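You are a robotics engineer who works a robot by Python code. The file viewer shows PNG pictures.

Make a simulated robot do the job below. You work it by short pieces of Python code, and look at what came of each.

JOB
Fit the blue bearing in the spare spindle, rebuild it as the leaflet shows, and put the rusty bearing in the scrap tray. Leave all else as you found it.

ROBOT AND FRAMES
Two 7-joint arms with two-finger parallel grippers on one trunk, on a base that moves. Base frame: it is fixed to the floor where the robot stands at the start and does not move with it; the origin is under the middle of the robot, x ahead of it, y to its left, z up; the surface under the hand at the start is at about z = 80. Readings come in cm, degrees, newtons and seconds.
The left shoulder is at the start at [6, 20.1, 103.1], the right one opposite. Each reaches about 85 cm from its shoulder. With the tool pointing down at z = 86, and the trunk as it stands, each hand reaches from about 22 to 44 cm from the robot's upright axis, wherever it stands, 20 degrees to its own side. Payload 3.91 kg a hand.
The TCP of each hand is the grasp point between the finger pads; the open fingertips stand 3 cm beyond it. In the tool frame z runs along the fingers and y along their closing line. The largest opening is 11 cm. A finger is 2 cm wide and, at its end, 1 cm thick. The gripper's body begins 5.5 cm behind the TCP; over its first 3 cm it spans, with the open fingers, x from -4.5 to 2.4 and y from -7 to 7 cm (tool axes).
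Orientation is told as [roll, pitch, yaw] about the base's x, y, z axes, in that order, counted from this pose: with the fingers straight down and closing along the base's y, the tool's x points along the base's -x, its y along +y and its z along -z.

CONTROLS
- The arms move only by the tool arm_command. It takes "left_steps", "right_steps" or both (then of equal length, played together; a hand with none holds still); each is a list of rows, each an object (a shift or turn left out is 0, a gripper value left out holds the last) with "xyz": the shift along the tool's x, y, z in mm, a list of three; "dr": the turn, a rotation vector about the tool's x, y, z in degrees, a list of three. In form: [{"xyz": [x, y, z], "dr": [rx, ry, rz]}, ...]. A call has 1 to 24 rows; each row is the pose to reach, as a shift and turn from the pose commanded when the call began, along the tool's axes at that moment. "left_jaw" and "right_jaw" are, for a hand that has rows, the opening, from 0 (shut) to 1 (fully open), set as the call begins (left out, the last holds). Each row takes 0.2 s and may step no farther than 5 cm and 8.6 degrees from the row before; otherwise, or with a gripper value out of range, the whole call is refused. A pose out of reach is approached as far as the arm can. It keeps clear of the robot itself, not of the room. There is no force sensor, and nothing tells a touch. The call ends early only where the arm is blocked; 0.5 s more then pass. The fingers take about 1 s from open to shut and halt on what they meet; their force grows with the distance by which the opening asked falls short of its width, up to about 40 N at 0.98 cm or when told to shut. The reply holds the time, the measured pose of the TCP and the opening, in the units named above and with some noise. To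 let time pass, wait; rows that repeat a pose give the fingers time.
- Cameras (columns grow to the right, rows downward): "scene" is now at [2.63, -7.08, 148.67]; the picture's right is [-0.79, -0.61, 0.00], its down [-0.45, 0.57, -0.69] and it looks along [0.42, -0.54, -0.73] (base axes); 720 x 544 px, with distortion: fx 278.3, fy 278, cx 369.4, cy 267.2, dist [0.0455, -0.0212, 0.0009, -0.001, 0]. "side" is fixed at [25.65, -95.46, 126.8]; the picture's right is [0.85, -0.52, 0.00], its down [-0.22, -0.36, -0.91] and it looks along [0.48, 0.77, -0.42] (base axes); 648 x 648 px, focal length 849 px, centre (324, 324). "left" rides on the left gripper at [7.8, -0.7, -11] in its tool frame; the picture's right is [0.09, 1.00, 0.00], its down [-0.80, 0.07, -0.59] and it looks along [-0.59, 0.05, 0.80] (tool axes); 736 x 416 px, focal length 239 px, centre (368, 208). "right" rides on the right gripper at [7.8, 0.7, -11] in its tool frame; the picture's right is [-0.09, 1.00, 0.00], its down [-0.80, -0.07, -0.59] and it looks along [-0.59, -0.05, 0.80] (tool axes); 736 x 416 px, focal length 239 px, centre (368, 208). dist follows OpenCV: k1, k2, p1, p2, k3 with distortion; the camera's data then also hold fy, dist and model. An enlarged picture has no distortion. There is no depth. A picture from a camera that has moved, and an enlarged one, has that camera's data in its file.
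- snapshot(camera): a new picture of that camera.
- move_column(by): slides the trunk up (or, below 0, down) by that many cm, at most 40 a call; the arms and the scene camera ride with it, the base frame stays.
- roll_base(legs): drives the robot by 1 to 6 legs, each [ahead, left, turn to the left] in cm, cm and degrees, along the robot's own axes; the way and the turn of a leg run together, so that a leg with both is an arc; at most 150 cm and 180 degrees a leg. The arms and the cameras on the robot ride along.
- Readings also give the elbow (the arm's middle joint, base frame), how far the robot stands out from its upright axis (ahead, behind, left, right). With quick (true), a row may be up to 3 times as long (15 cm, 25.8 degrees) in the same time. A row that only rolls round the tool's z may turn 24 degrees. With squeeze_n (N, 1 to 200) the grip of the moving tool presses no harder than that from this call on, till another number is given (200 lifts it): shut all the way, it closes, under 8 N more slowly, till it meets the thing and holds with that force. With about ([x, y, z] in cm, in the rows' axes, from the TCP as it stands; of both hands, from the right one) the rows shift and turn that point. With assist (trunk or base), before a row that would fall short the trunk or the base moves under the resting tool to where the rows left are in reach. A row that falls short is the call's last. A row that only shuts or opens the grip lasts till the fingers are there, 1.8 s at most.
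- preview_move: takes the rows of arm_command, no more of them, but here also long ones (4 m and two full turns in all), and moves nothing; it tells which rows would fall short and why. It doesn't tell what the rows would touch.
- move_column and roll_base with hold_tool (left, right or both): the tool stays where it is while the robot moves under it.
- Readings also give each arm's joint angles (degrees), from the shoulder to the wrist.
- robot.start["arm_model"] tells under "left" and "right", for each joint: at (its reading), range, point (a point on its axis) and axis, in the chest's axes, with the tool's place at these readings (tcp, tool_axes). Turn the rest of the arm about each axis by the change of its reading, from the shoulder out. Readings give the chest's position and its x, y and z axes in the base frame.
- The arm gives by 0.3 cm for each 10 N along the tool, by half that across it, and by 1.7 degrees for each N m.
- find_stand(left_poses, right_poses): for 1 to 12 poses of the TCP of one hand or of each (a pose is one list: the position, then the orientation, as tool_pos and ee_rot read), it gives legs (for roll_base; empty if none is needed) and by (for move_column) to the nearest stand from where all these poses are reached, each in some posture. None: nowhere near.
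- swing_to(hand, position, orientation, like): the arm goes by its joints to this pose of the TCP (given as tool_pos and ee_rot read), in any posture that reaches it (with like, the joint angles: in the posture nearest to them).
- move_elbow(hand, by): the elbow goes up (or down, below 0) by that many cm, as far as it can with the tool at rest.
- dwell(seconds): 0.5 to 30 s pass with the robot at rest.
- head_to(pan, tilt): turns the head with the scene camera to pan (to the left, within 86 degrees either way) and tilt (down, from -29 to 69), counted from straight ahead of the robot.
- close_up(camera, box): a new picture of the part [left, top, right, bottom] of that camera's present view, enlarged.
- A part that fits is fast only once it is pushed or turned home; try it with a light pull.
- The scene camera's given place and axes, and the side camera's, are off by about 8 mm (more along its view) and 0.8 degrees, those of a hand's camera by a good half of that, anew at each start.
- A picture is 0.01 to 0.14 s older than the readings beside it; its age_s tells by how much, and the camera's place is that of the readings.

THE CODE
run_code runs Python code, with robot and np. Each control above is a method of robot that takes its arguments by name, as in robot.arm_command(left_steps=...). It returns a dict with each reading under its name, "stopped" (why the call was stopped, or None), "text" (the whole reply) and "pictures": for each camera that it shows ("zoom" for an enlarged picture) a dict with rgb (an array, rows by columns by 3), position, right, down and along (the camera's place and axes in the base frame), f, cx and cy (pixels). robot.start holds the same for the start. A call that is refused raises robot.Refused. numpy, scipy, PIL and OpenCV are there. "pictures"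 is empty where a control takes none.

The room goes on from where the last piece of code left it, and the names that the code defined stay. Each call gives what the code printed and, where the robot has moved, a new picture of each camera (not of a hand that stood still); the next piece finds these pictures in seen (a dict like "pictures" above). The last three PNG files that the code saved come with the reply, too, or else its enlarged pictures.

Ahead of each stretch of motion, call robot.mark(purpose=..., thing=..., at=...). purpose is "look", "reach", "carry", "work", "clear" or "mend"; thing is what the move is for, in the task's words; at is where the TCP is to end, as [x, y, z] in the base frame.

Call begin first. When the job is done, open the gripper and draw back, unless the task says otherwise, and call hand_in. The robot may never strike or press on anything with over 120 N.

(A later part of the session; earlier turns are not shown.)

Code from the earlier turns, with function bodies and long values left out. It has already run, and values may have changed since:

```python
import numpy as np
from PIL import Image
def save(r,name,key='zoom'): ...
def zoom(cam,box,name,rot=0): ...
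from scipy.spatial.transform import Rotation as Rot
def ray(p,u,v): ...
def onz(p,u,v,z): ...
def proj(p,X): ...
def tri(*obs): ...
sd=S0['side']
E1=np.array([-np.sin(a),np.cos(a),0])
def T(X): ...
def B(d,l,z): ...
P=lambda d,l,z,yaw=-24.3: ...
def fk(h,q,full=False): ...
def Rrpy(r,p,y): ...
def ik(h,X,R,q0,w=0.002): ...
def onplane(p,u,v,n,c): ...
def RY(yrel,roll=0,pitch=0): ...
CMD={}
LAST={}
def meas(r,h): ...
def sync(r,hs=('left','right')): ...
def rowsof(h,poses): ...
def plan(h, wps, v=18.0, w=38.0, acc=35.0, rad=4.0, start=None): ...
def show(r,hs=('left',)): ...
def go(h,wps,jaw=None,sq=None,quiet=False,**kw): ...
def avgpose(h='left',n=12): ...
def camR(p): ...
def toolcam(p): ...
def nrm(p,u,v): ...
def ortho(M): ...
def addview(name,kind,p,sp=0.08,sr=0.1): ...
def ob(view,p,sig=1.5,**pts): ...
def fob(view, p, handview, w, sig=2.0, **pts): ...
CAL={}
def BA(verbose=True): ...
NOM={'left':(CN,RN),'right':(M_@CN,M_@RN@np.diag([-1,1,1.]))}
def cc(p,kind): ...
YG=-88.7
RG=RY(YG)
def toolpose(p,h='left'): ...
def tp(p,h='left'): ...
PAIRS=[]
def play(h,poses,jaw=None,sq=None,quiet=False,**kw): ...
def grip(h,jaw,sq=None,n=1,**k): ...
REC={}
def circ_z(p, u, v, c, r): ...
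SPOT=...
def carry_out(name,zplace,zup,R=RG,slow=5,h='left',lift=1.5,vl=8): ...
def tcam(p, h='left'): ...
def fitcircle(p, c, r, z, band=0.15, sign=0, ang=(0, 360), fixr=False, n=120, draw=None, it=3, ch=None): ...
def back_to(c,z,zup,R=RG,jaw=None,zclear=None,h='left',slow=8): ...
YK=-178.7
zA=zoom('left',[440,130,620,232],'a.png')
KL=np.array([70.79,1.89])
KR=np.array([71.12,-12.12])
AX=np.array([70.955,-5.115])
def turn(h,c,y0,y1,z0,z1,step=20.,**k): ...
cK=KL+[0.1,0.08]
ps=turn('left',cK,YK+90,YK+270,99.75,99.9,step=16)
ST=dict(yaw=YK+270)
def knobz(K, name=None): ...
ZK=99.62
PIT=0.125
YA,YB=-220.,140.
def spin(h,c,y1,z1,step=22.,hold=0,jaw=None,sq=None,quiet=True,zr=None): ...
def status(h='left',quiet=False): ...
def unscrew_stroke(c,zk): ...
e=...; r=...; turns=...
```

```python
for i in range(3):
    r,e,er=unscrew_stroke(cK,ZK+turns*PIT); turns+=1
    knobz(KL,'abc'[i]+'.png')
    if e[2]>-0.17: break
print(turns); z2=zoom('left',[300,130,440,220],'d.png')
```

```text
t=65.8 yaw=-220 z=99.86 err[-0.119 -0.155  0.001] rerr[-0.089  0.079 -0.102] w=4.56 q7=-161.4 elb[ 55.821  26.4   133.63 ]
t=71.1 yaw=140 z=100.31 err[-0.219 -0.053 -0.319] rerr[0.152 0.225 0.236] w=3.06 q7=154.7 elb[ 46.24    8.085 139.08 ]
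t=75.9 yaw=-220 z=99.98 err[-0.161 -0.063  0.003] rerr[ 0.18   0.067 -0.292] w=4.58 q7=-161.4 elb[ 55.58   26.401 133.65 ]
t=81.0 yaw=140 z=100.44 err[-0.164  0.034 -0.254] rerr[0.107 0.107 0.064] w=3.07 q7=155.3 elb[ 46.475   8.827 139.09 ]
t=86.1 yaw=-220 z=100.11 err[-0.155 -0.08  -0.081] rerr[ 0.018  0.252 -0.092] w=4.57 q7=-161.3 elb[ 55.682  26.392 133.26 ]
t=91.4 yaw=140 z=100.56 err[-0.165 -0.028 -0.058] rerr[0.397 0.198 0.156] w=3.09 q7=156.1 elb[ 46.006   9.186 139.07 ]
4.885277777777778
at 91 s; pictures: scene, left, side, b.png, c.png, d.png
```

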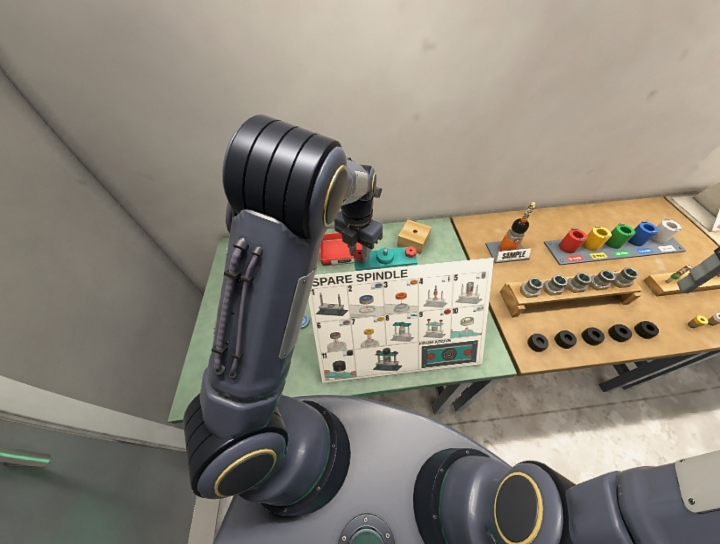

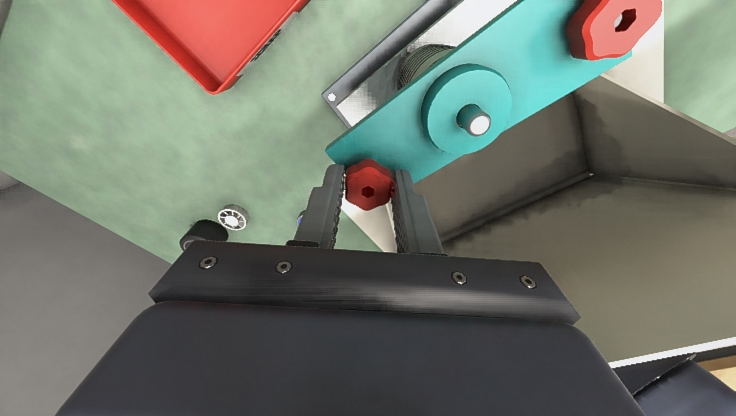

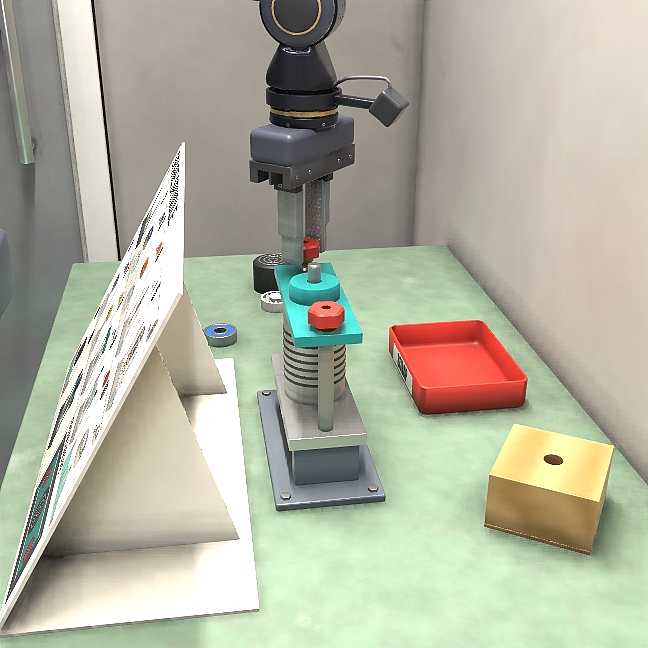

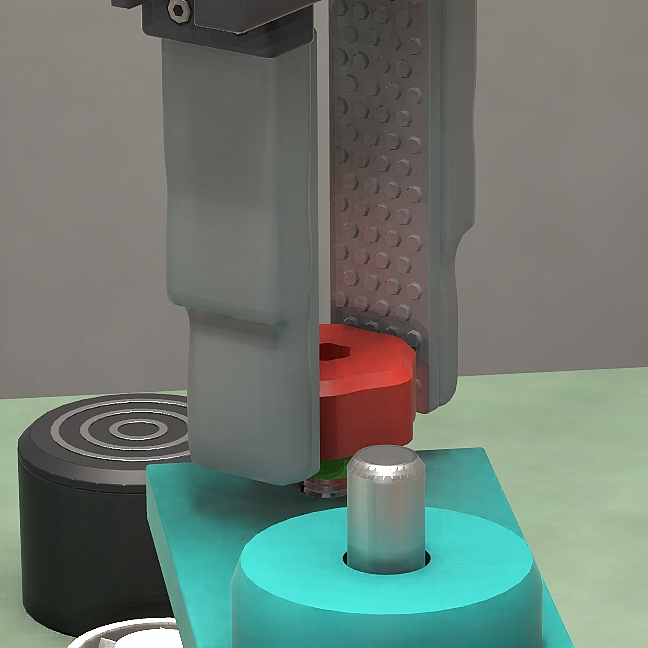

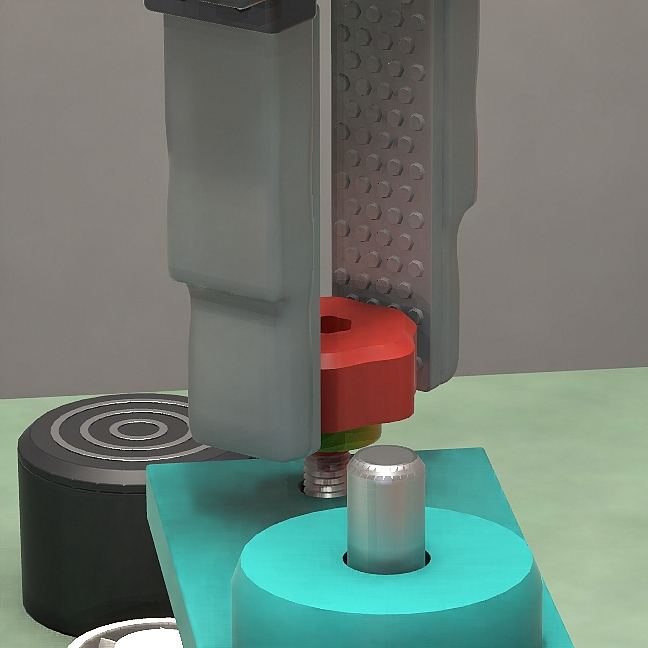

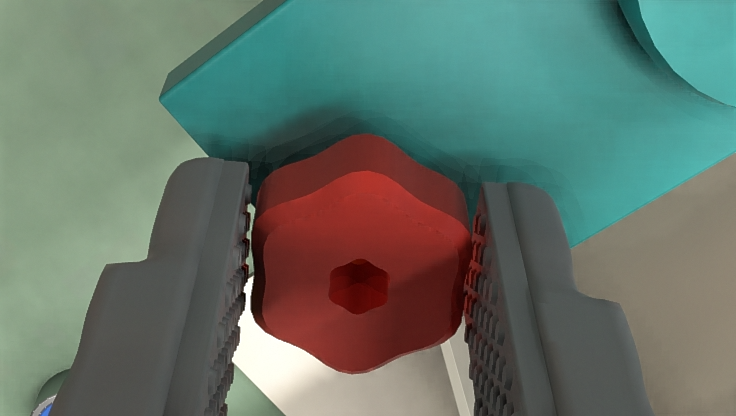

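```python
def rowsof(h,poses):
    p0,Rc=CMD[h]; out=[]; prev=np.zeros(3)
    for p,R in poses:
        v=Rot.from_matrix(Rc.T@R).as_rotvec(degrees=True); a_=np.linalg.norm(v)
        if a_>90:
            v2=v/a_*(a_-360)
            if np.linalg.norm(v2-prev)<np.linalg.norm(v-prev): v=v2
        prev=v; out.append({'xyz':[float(x) for x in Rc.T@(p-p0)*10],'dr':[float(x) for x in v]})
    return out
REC['kL']=dict(hold=z2)
SPOT.update(kL=(61.5,36),kR=(61.5,29))
s=SPOT['kL']
robot.mark(purpose='carry',thing='left red knob',at=list(B(*s,83.6)))
ps=plan('left',[(B(*cK,102),RY(140),5),(B(*cK,105),RY(135)),(B(67,20,104),RY(50)),(B(*s,90),RY(-40)),(B(*s,84.8),RY(-40)),(B(*s,83.6),RY(-40),4)],w=41,rad=3)
print(len(ps))
r=play('left',ps); ST['yaw']=-40
robot.mark(purpose='clear',thing='left red knob',at=list(B(*s,90)))
z1=zoom('left',[300,130,440,220],'a.png')
r=grip('left',4.8)
REC['kL']['put']=CMD['left']; REC['kL']['pic']=zoom('left',[300,130,440,220],'b.png')
z3=zoom('side',[250,215,360,325],'c.png')
```

```text
29
left t=98.5 cmd[61.5 36.  83.6] cam[61.339 35.853 83.502] err[-0.161 -0.147 -0.098] rerr[-0.073 -0.053  0.1  ] w=3.09 elb[ 52.131  34.379 133.78 ] q=[35.2, 35.5, -15.0, 114.5, -17.4, 16.9, -50.2] cz=112.11
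left t=99.3 cmd[61.5 36.  83.6] cam[61.36  35.892 83.514] err[-0.14  -0.108 -0.086] rerr[0.11  0.152 0.071] w=4.77 elb[ 52.28   34.632 133.85 ] q=[35.1, 35.5, -15.0, 114.5, -17.4, 17.0, -50.1] cz=112.11
at 99 s; pictures: scene, left, side, a.png, b.png, c.png
```

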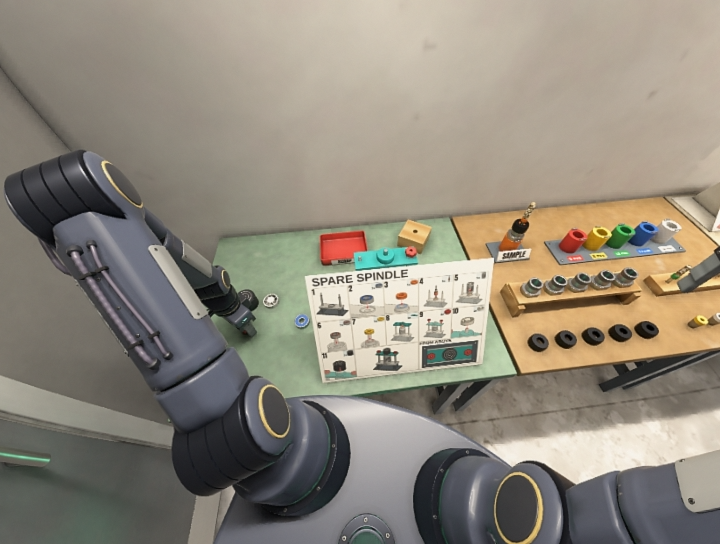

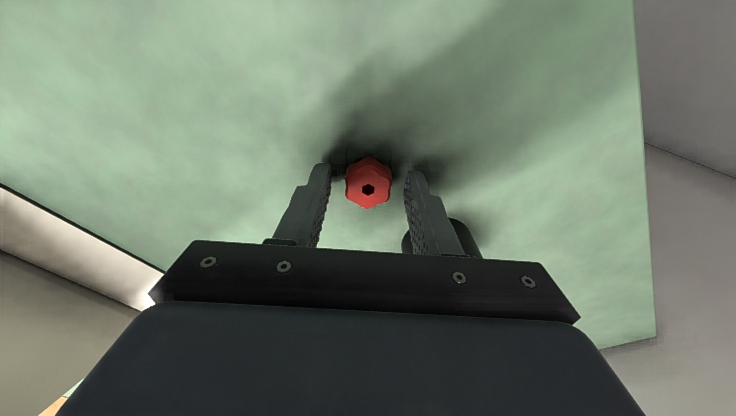

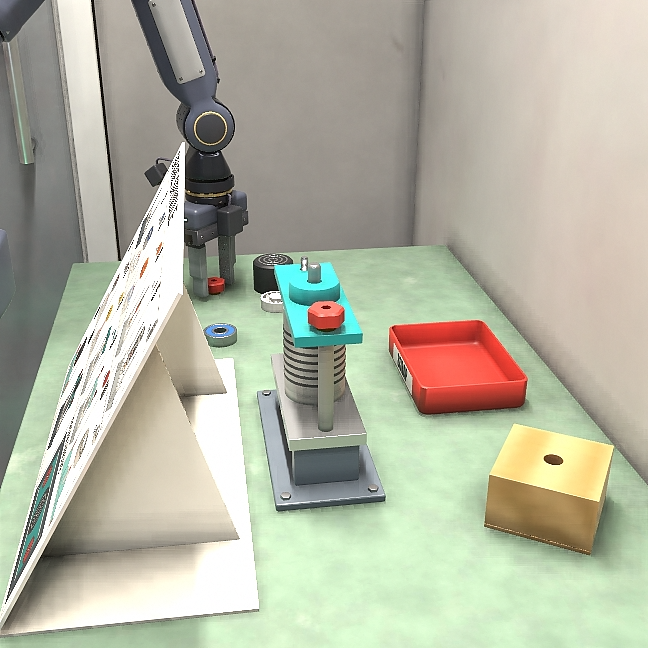

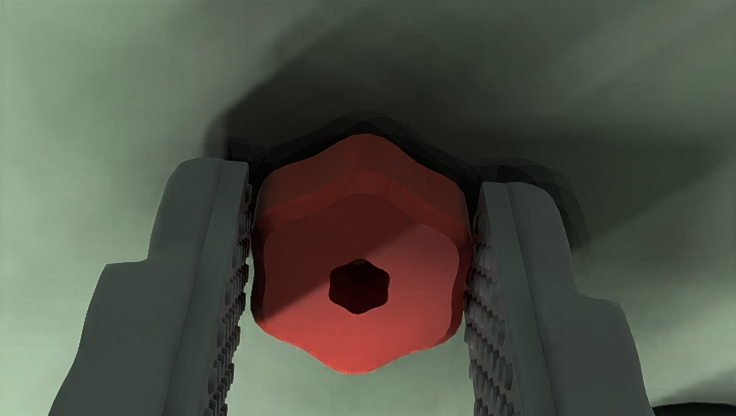

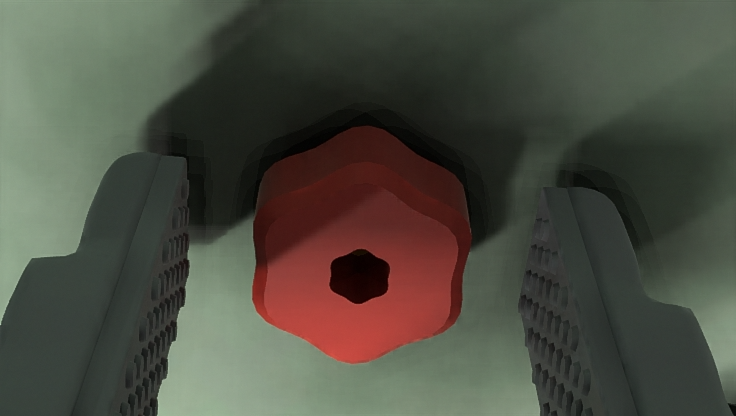

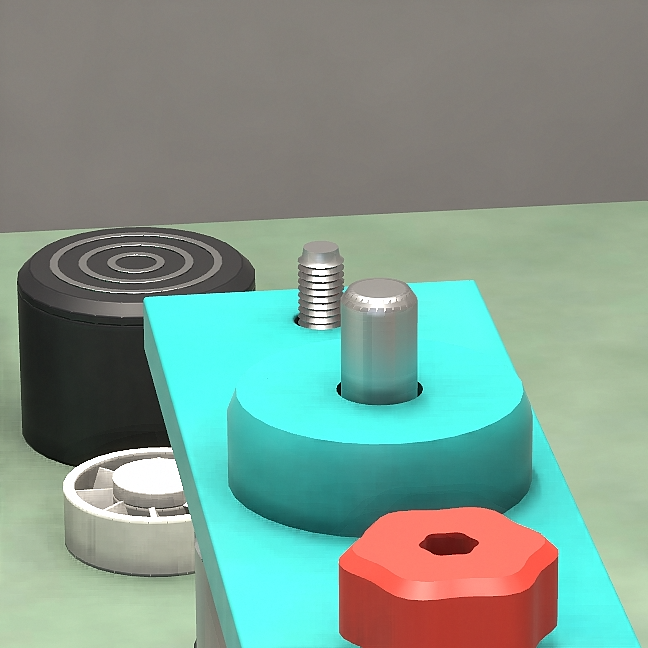

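```python
ZT=79.9
pA=cc(zA,'left')
for u,v in [(696,268),(466,340),(520,383),(645,220),(524,255)]:
    X=T(onz(pA,u,v,97.83)); d_=X[:2]-KR; print(np.linalg.norm(d_),np.degrees(np.arctan2(d_[1],d_[0]))%60)
s3=cc(z3,'side'); print('stud top',T(onplane(s3,320.5,248,E1,KL[1])))
cK=KR+[0.13,0.15]
robot.mark(purpose='reach',thing='right red knob',at=list(B(*KR,99.62)))
p=T(CMD['left'][0])
ps=plan('left',[(B(p[0],p[1],91),RY(-42)),(B(67,14,106),RY(-110)),(B(*cK,106),RY(YK)),(B(*cK,101.5),RY(YK)),(B(*cK,99.65),RY(YK),6)],w=41)
print(len(ps)); r=play('left',ps+[ps[-1]],jaw=4.8); ST['yaw']=YK
z2=zoom('left',[300,130,440,220],'b.png'); z3=zoom('side',[270,240,380,350],'c.png')
```

```text
1.468373751563806 9.10752143308006
1.6936633909347962 56.86333270384041
1.5113019229556757 54.87385435166354
1.6279955628991132 6.1162021856167295
1.7703978738566406 1.3293631070841272
stud top [70.792  1.89  97.329]
24
left t=105.8 cmd[ 71.25 -11.97  99.65] cam[ 71.216 -12.091  99.717] err[-0.034 -0.121  0.067] rerr[ 0.179 -0.148  0.145] w=4.77 elb[ 56.67   13.441 131.41 ] q=[-9.6, 55.6, 20.4, 71.1, -38.4, 68.9, -117.3] cz=112.03
at 106 s; pictures: scene, left, side, b.png, c.png
```

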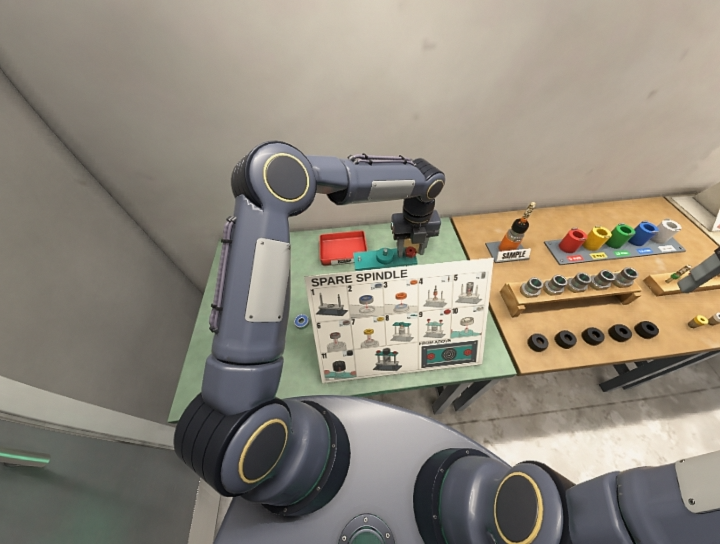

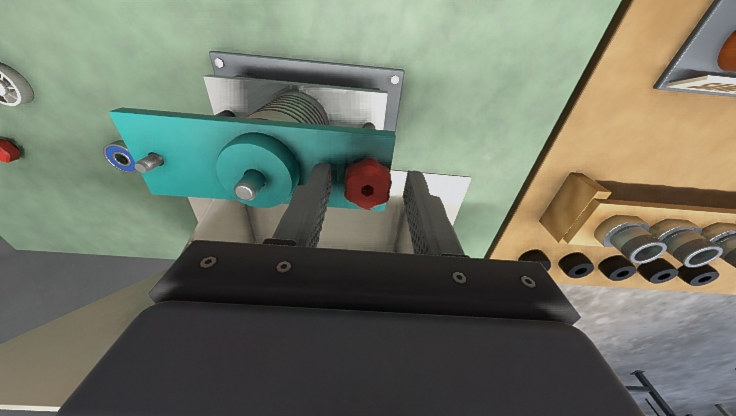

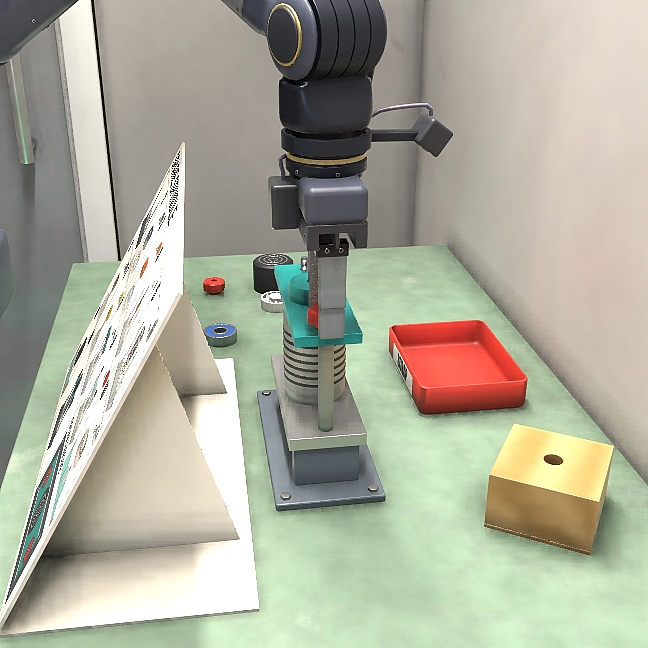

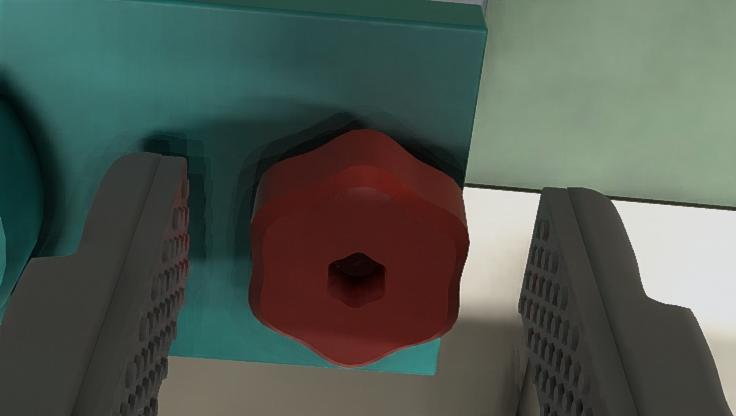

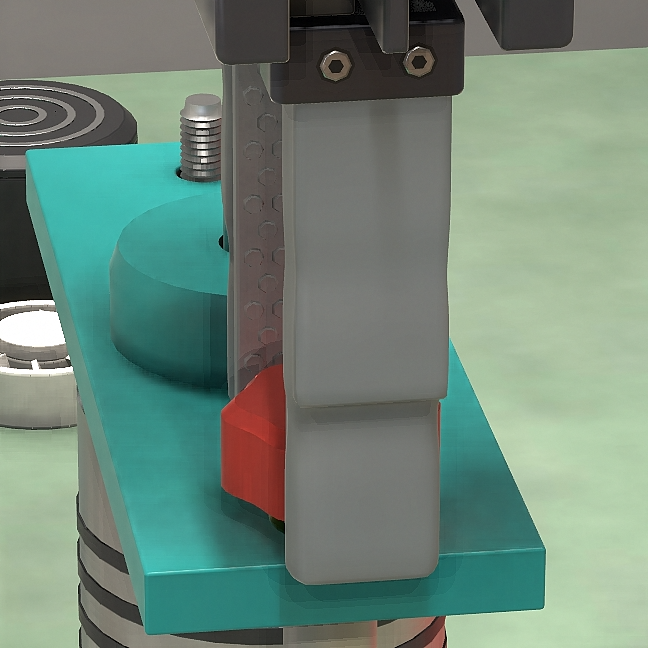

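```python
YA,YB=-224.,136.
r=grip('left',0,35)
robot.mark(purpose='work',thing='right red knob (unscrew)',at=list(B(*KR,100.3)))
ZK=99.66; cK=KR+[0.12,0.08]
turns=(YB-YK)/360
r,e,er=spin('left',cK,YB,ZK+turns*PIT+0.3,quiet=False,step=20)
knobz(KR,'a.png')
for i in range(3):
    if e[2]>-0.15: break
    r,e,er=unscrew_stroke(cK,ZK+turns*PIT); turns+=1
print(turns); knobz(KR,'b.png'); z2=zoom('left',[300,130,440,220],'c.png')
```

```text
left t=107.2 cmd[ 71.25 -11.97  99.65] cam[ 71.115 -12.079  99.608] err[-0.135 -0.109 -0.042] rerr[ 0.227  0.01  -0.023] w=3.1 elb[ 56.916  13.454 131.65 ] q=[-9.6, 55.7, 20.5, 70.9, -38.3, 69.1, -117.4] cz=112.03
t=111.0 yaw=136 z=100.07 err[-0.104  0.078 -0.227] rerr[ 0.244 -0.013  0.069] w=3.1 q7=160.8 elb[ 45.17   -0.189 133.83 ]
t=116.1 yaw=-224 z=99.77 err[-0.166 -0.178 -0.003] rerr[ 0.041 -0.002 -0.306] w=4.57 q7=-159.4 elb[ 58.371  14.922 129.86 ]
t=121.4 yaw=136 z=100.22 err[-0.027  0.066 -0.235] rerr[-0.232  0.127 -0.037] w=3.1 q7=160.9 elb[ 45.52   -0.261 133.71 ]
t=126.4 yaw=-224 z=99.89 err[-0.044 -0.04   0.084] rerr[ 0.11   0.162 -0.104] w=4.59 q7=-159.5 elb[ 58.367  15.173 129.99 ]
t=131.8 yaw=136 z=100.35 err[-0.084 -0.001 -0.29 ] rerr[-0.222 -0.091 -0.073] w=3.11 q7=161.0 elb[ 45.417   0.406 134.03 ]
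t=136.6 yaw=-224 z=100.02 err[-0.145 -0.08  -0.015] rerr[ 0.313  0.174 -0.105] w=4.57 q7=-159.4 elb[ 58.337  14.973 129.91 ]
t=142.0 yaw=136 z=100.47 err[-0.074 -0.019 -0.375] rerr[-0.188  0.091  0.204] w=3.07 q7=161.4 elb[ 45.276   0.232 134.19 ]
3.8741666666666665
at 142 s; pictures: scene, left, side, a.png, b.png, c.png
```

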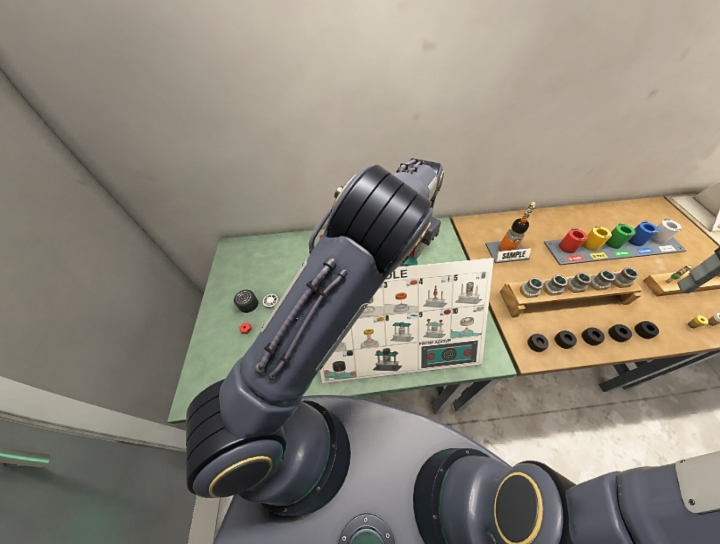

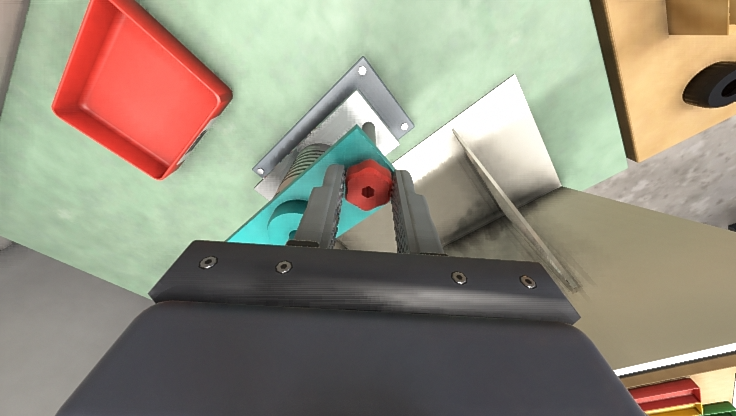

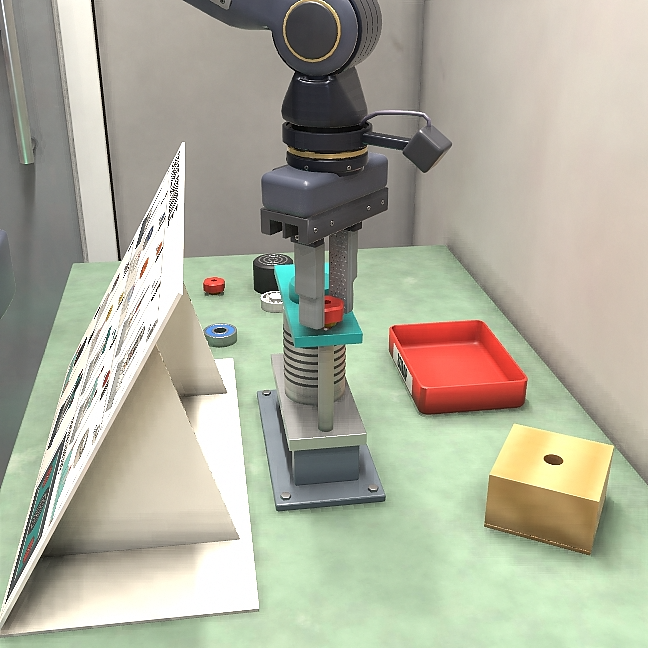

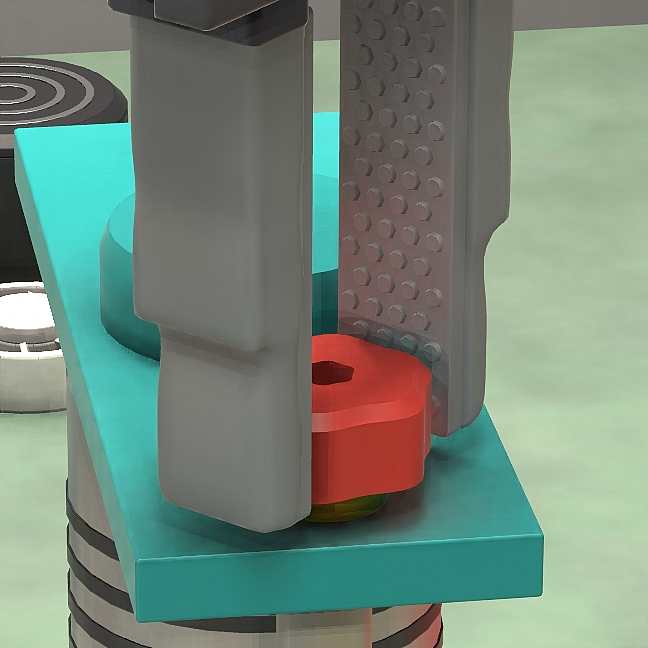

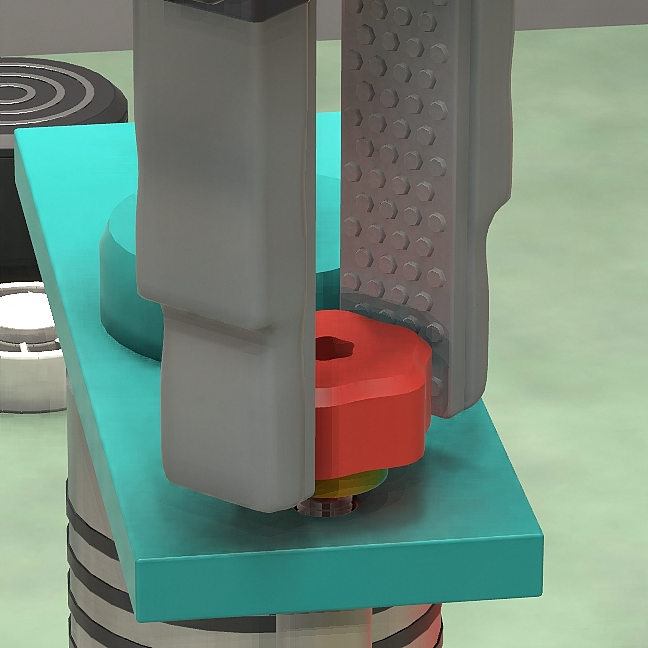

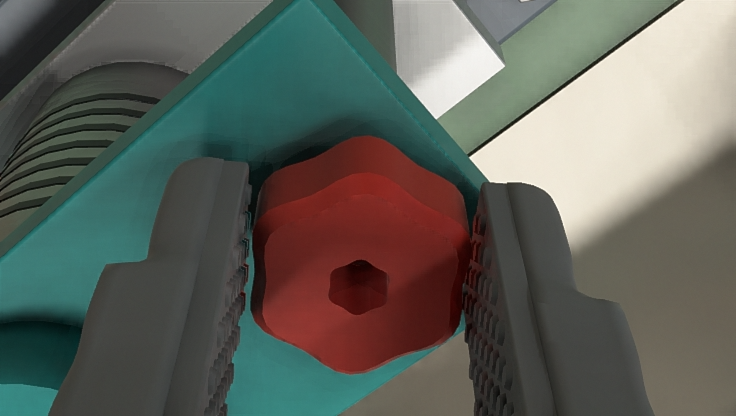

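```python
zk=ZK+turns*PIT
grip('left',4.6,quiet=True); spin('left',cK,YA,zk,quiet=False); grip('left',0,35,quiet=True)
r,e,er=spin('left',cK,YA+180,zk+PIT/2+0.33,quiet=False,zr=0.5); turns+=.5
knobz(KR,'a.png'); z2=zoom('left',[300,130,440,220],'c.png')
```

```text
t=147.0 yaw=-224 z=100.14 err[-0.176 -0.102 -0.002] rerr[ 0.111  0.152 -0.131] w=4.6 q7=-159.3 elb[ 58.015  14.981 130.14 ]
t=150.6 yaw=-44 z=100.54 err[-0.094  0.     0.019] rerr[0.248 0.053 0.554] w=3.06 q7=4.7 elb[ 52.263   8.961 134.41 ]
at 151 s; pictures: scene, left, side, a.png, c.png
```

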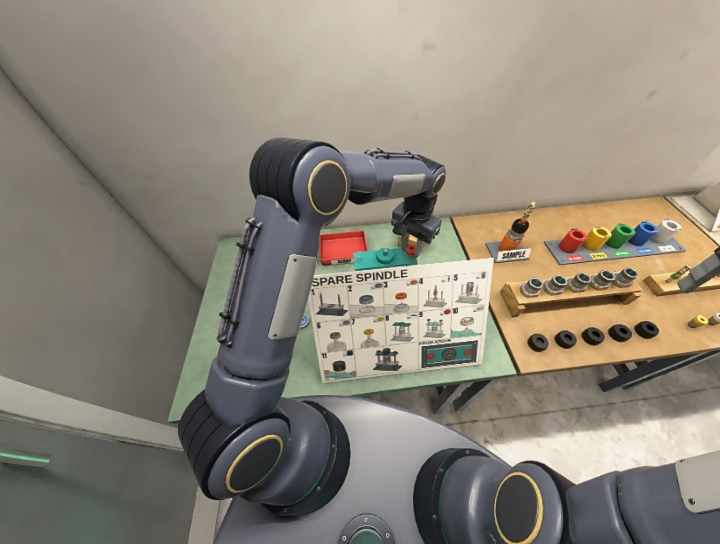

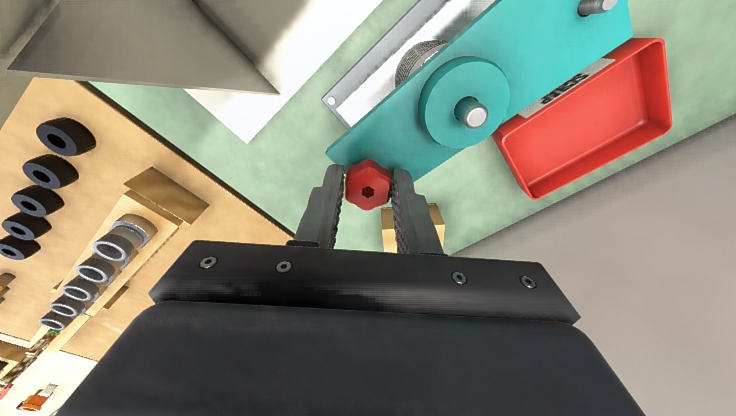

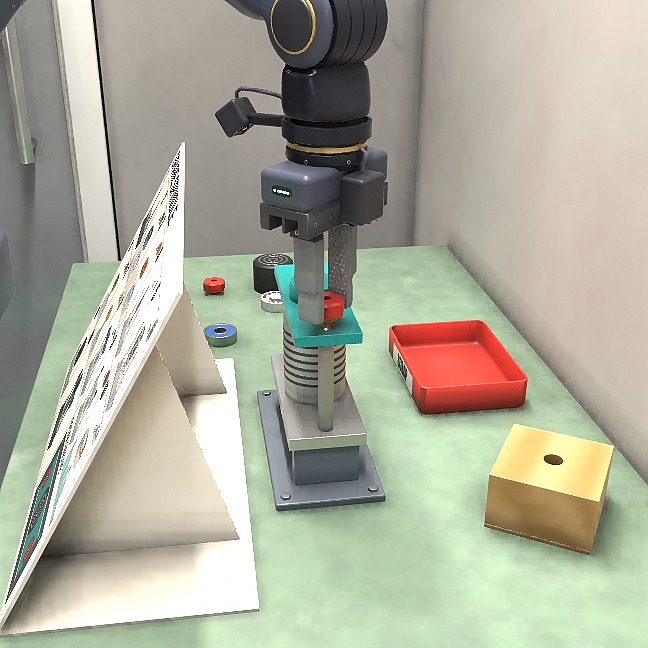

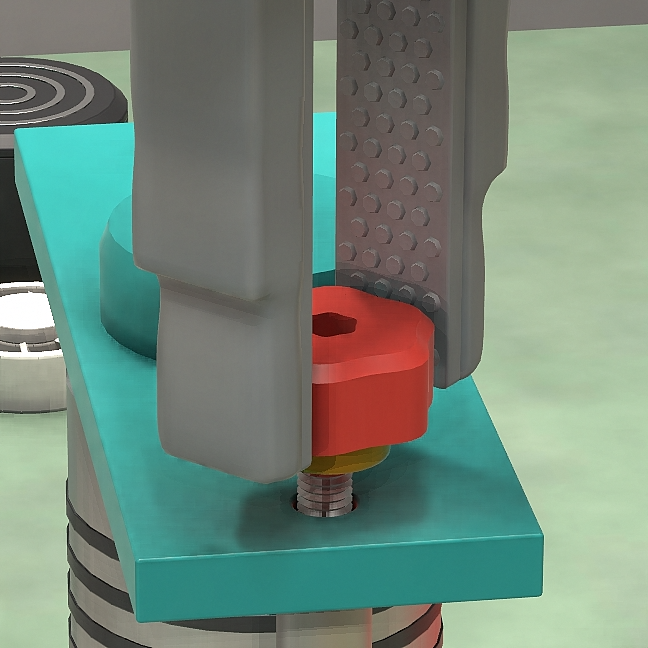

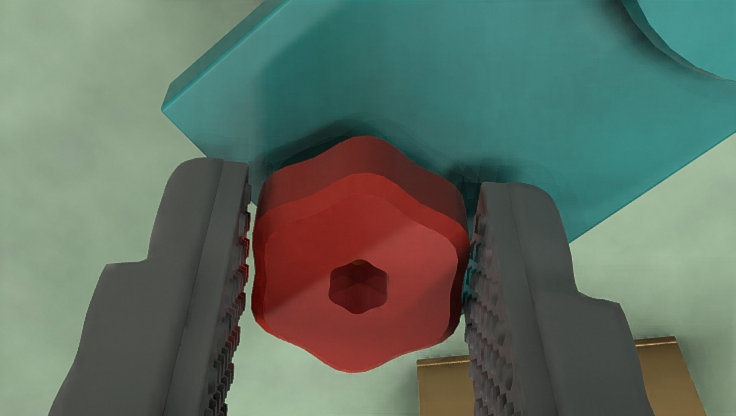

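```python
REC['kR']=dict(hold=z2)
s=SPOT['kR']
robot.mark(purpose='carry',thing='right red knob',at=list(B(*s,83.5)))
R_=RY(-44)
r=go('left',[(B(*cK,102),R_,5),(B(*cK,106),R_),(B(69,10,106),R_),(B(63,26,98),R_),(B(*s,90),R_),(B(*s,84.8),R_),(B(*s,83.5),R_,4)],rad=3)
robot.mark(purpose='clear',thing='right red knob',at=list(B(*s,90)))
r=grip('left',4.8)
REC['kR']['put']=CMD['left']; REC['kR']['pic']=zoom('left',[300,130,440,220],'a.png')
robot.mark(purpose='reach',thing='teal top plate',at=list(B(*AX,98.2)))
cA=AX+[0.09,0.12]
p=T(CMD['left'][0])
ps=plan('left',[(B(p[0],p[1],92),R_),(B(69,12,105.5),RY(-75)),(B(*cA,105.5),RG),(B(*cA,101),RG),(B(*cA,98.1),RG,6)])
r=play('left',ps+[ps[-1]],jaw=7.6); ST['yaw']=YG
z2=zoom('left',[270,0,490,260],'b.png'); z3=zoom('side',[255,240,375,360],'c.png')
```

```text
left t=155.5 cmd[61.5 29.  83.5] cam[61.418 29.023 83.432] err[-0.082  0.023 -0.068] rerr[0.085 0.098 0.052] w=3.06 elb[ 54.073  29.616 134.59 ] q=[21.6, 38.0, -18.8, 119.1, -20.6, 13.4, -39.7] cz=112.12
left t=156.8 cmd[61.5 29.  83.5] cam[61.348 28.876 83.374] err[-0.152 -0.124 -0.126] rerr[-0.009  0.159 -0.002] w=4.77 elb[ 54.03   29.761 134.33 ] q=[21.2, 38.1, -19.0, 119.3, -20.5, 13.3, -39.4] cz=112.12
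left t=161.2 cmd[71.045 -4.995 98.1  ] cam[70.896 -5.275 97.981] err[-0.149 -0.28  -0.119] rerr[ 0.229 -0.151  0.174] w=7.59 elb[ 53.554  14.558 135.65 ] q=[-14.5, 47.2, 0.1, 83.5, -23.7, 56.7, -39.3] cz=112.07
at 161 s; pictures: scene, left, side, a.png, b.png, c.png
```

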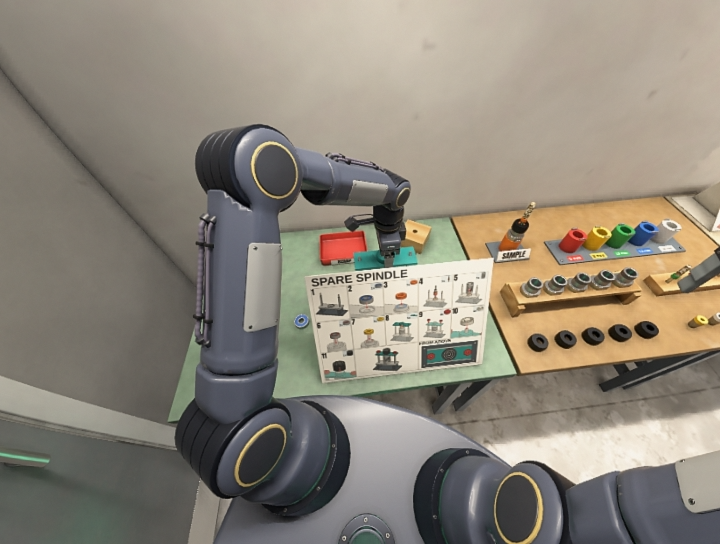

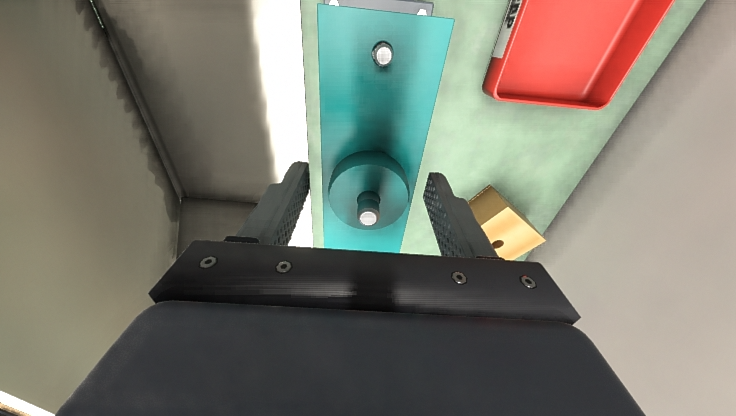

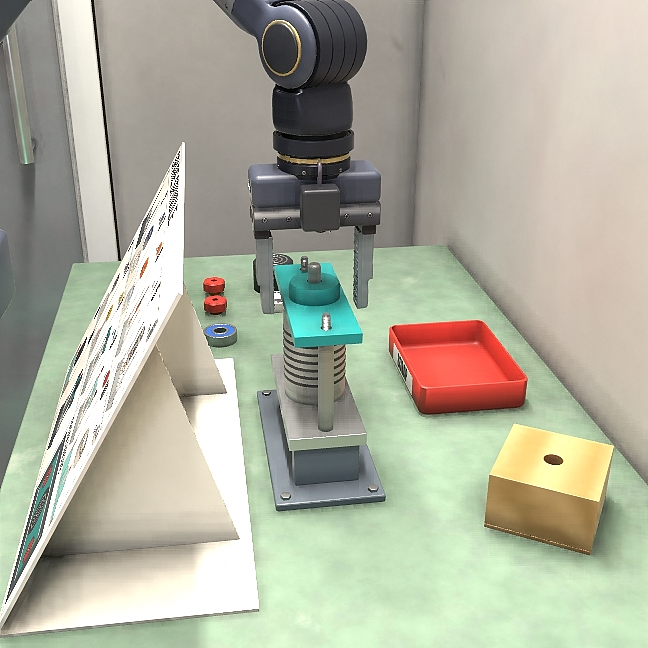

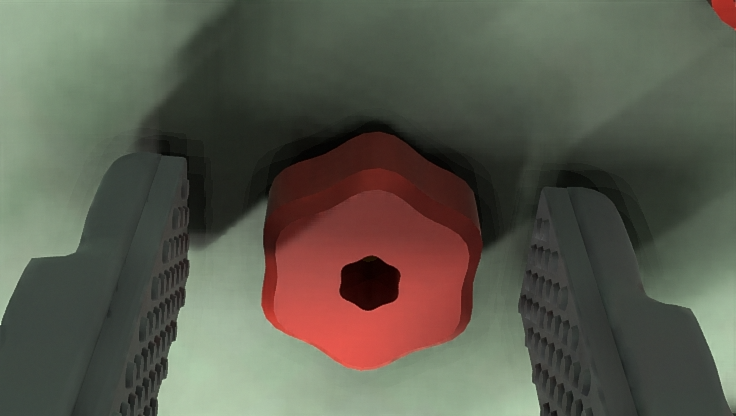

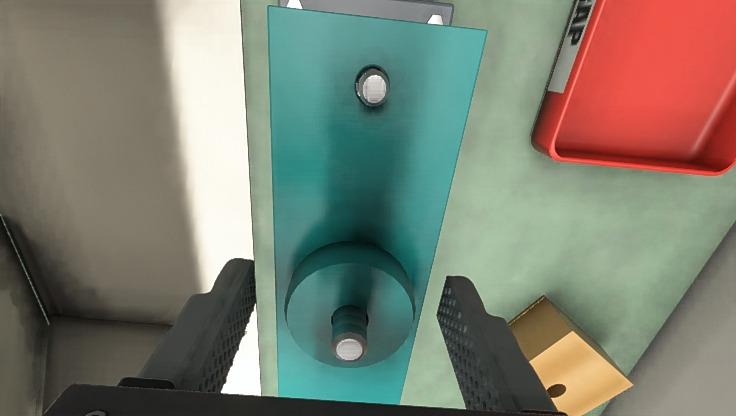

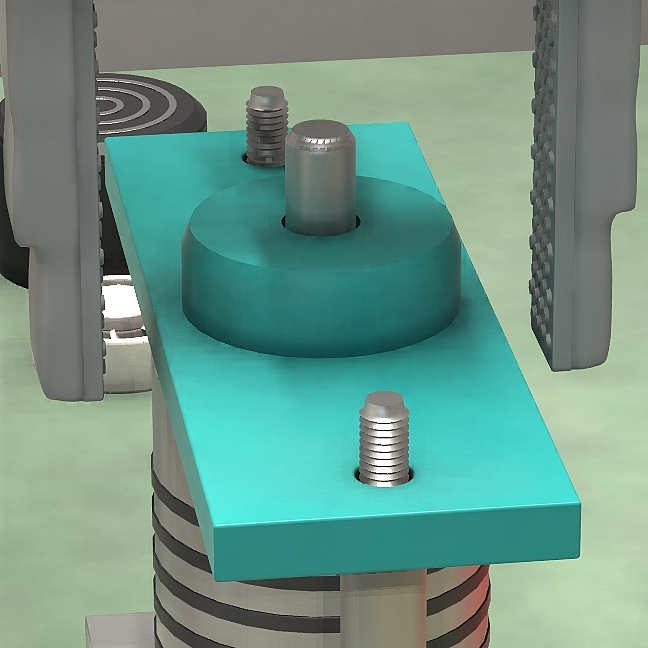

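```python
s3=cc(z3,'side')
print('plate bottom',T(onplane(s3,216,580,E1,-13.69)),T(onplane(s3,579,557,E1,-13.53)),'top',T(onplane(s3,214,527,E1,-13.69)))
print('studR',T(onplane(s3,384.5,399,E1,KR[1])),'studL',T(onplane(s3,267,91,E1,KL[1])))
print('fingertip',T(onplane(s3,104,400,E1,-6.2)),T(onplane(s3,552,371,E1,-6.15)))
zA=zoom('left',[320,160,444,240],'a.png'); zB=zoom('left',[305,0,465,90],'b.png')
```

```text
plate bottom [ 68.285 -13.69   95.131] [ 74.031 -13.53   95.097] top [ 68.266 -13.69   96.047]
studR [ 71.127 -12.12   97.354] studL [70.796  1.89  97.355]
fingertip [67.11  -6.2   94.921] [74.83  -6.15  95.011]
at 161 s; pictures: a.png, b.png
```

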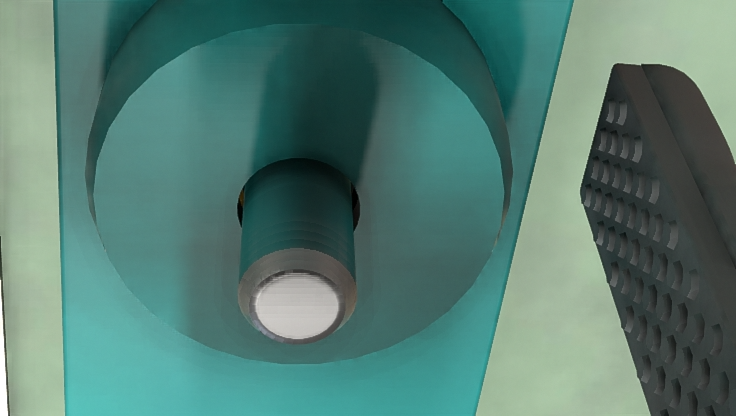

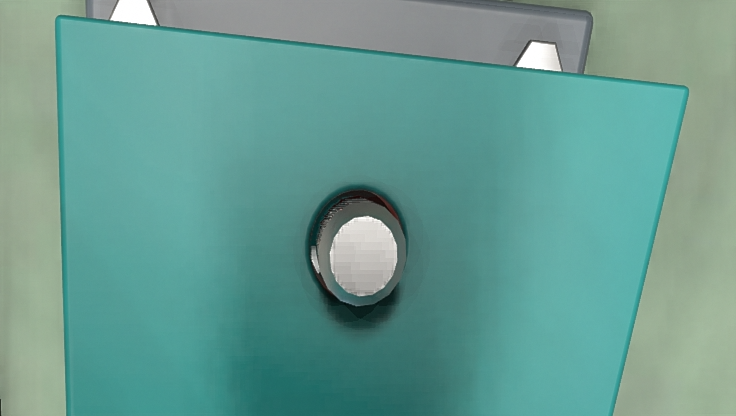

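```python
addview('L8','left',zA,0.06,0.12)
ob('L8',zA,tip=(297.5,307)); ob('L8',zB,sL=(364,256),plFL=(55,15.5),plFR=(689.5,88))
ob('side',z3,sL=(267,91))
fob('side',z3,'L8',7.59,mm=(104,400),mp=(552,371),pp=(533,332))
BA()
def BAtool(v,h='left'):
    p,R=CAL['nom'][v]; cn,rn=NOM[h]; Rt=R@rn.T; return p-Rt@cn,Rt
X,R=BAtool('L8'); print(T(X),T(Rot.from_matrix(R@RG.T).as_rotvec(degrees=True)))
P=CAL['P']; print('tip in tool',R.T@(P['tip']-X),'stud',R.T@(P['sL']-X))
```

```text
left [ 0.126 -0.118  0.088  0.279 -0.489 -0.055] +- [0.034 0.032 0.054 0.113 0.114 0.08 ]
right [ 0. -0.  0. -0.  0. -0.] +- [0.3  0.3  0.3  0.35 0.35 0.35]
side [-0.158  0.356 -0.756 -0.024  0.103 -0.072] +- [0.13  0.24  0.235 0.173 0.084 0.106]
scene [ 0.777  0.905  1.09  -0.632 -0.535 -0.213] +- [0.238 0.235 0.386 0.18  0.185 0.233]
fin [0.966 0.083]
L2 [-0.021  0.034  0.008  0.081 -0.045  0.033]
L0 [ 0.029 -0.007  0.022 -0.004 -0.026 -0.004]
L3 [-0.02   0.015 -0.034  0.026  0.092 -0.086]
L4 [-0.007  0.004 -0.001  0.003  0.005 -0.004]
L5 [ 0. -0.  0. -0.  0. -0.]
L6 [-0.008 -0.029 -0.031  0.001  0.029  0.01 ]
L7 [ 0.039 -0.002  0.09  -0.043 -0.001 -0.061]
L8 [ 0.023 -0.012 -0.01  -0.022  0.03   0.052]
bA [ 88.706 -12.447  85.324] [0.083 0.078 0.09 ]
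bB [ 96.29  -17.209  85.325] [0.1   0.095 0.096]
bC [ 91.548 -24.792  85.353] [0.095 0.105 0.096]
bD [ 83.982 -20.032  85.317] [0.08  0.088 0.089]
blue [61.989 20.211 81.207] [0.066 0.127 0.137]
boltFL [66.72   4.281 80.953] [0.051 0.061 0.103]
boltFR [74.719  4.488 80.726] [0.061 0.057 0.265]
boltNR [ 75.161 -14.504  80.898] [0.067 0.072 0.087]
bpNR [ 74.618 -13.472  86.044] [0.06  0.064 0.072]
cap [ 70.946  -5.102 100.4  ] [0.037 0.039 0.046]
capT [69.944 36.791 84.193] [0.072 0.104 0.123]
fanhub [70.938 -5.101 99.64 ] [0.038 0.041 0.041]
hole [ 90.122 -18.605  85.357] [0.084 0.09  0.088]
kL [70.779  1.89  97.963] [0.034 0.037 0.047]
kR [ 71.108 -12.119  97.973] [0.045 0.049 0.045]
plFL [67.866  3.301 96.052] [0.034 0.042 0.055]
plFR [73.614  3.433 96.075] [0.039 0.038 0.054]
plNL [ 68.26  -13.691  96.037] [0.05  0.052 0.05 ]
plNR [ 74.033 -13.53   96.038] [0.047 0.055 0.05 ]
sL [70.788  1.89  97.37 ] [0.035 0.038 0.05 ]
stand [ 63.935 -27.694  80.159] [0.094 0.098 0.11 ]
tip [70.947 -5.145 99.239] [0.036 0.037 0.039]
rms 0.4435086076496475 []
[70.925 -5.282 97.976] [ 0.196 -0.132  0.226]
tip in tool [ 0.141  0.028 -1.263] stud [7.171 0.052 0.631]
at 161 s; pictures: none, as the robot has not moved
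```

```python
AX=np.array([70.945,-5.12]); KL=np.array([70.785,1.89]); KR=np.array([71.11,-12.12])
def nudge(h,dd,dl,dz,dyaw=0,jaw=None,sq=None,n=2):
    p,R=CMD[h]; return play(h,[(p+B(dd,dl,dz),Rot.from_euler('z',dyaw,degrees=True).as_matrix()@R)]*n,jaw,sq)
r=nudge('left',0.02,0.12,0.22,-0.15)
r=grip('left',0,25)
REC['plate']=dict(pick=CMD['left'],cam=LAST['left'],w=r['left_grip_width'],holdA=zoom('left',[320,160,444,240],'a.png'),holdB=zoom('left',[305,0,465,90],'b.png'))
robot.mark(purpose='carry',thing='teal top plate',at=list(B(*SPOT['plate'],83.1)))
p,R=CMD['left']
r=go('left',[(p+[0,0,2.6],R)],v=3)
z3=zoom('side',[255,225,375,345],'c.png'); zoom('left',[305,0,465,90],'d.png');
```

```text
left t=161.6 cmd[71.065 -4.875 98.32 ] cam[70.959 -5.058 98.246] err[-0.106 -0.183 -0.074] rerr[ 0.127 -0.225 -0.046] w=7.59 elb[ 53.778  15.131 136.03 ] q=[-14.5, 46.8, 0.3, 83.5, -23.7, 57.1, -39.9] cz=112.07
left t=163.3 cmd[71.065 -4.875 98.32 ] cam[71.059 -5.087 98.177] err[-0.006 -0.212 -0.143] rerr[ 0.013  0.051 -0.068] w=5.77 elb[ 53.647  14.984 135.96 ] q=[-14.2, 46.9, 0.4, 83.5, -23.6, 57.1, -40.1] cz=112.06
left t=164.8 cmd[ 71.065  -4.875 100.92 ] cam[ 70.975  -4.999 100.871] err[-0.09  -0.124 -0.049] rerr[-0.007 -0.016 -0.15 ] w=5.77 elb[ 52.78  15.47 136.96] q=[-14.9, 44.4, 0.9, 82.5, -23.0, 60.7, -40.6] cz=112.06
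at 165 s; pictures: scene, left, side, b.png, c.png, d.png
```

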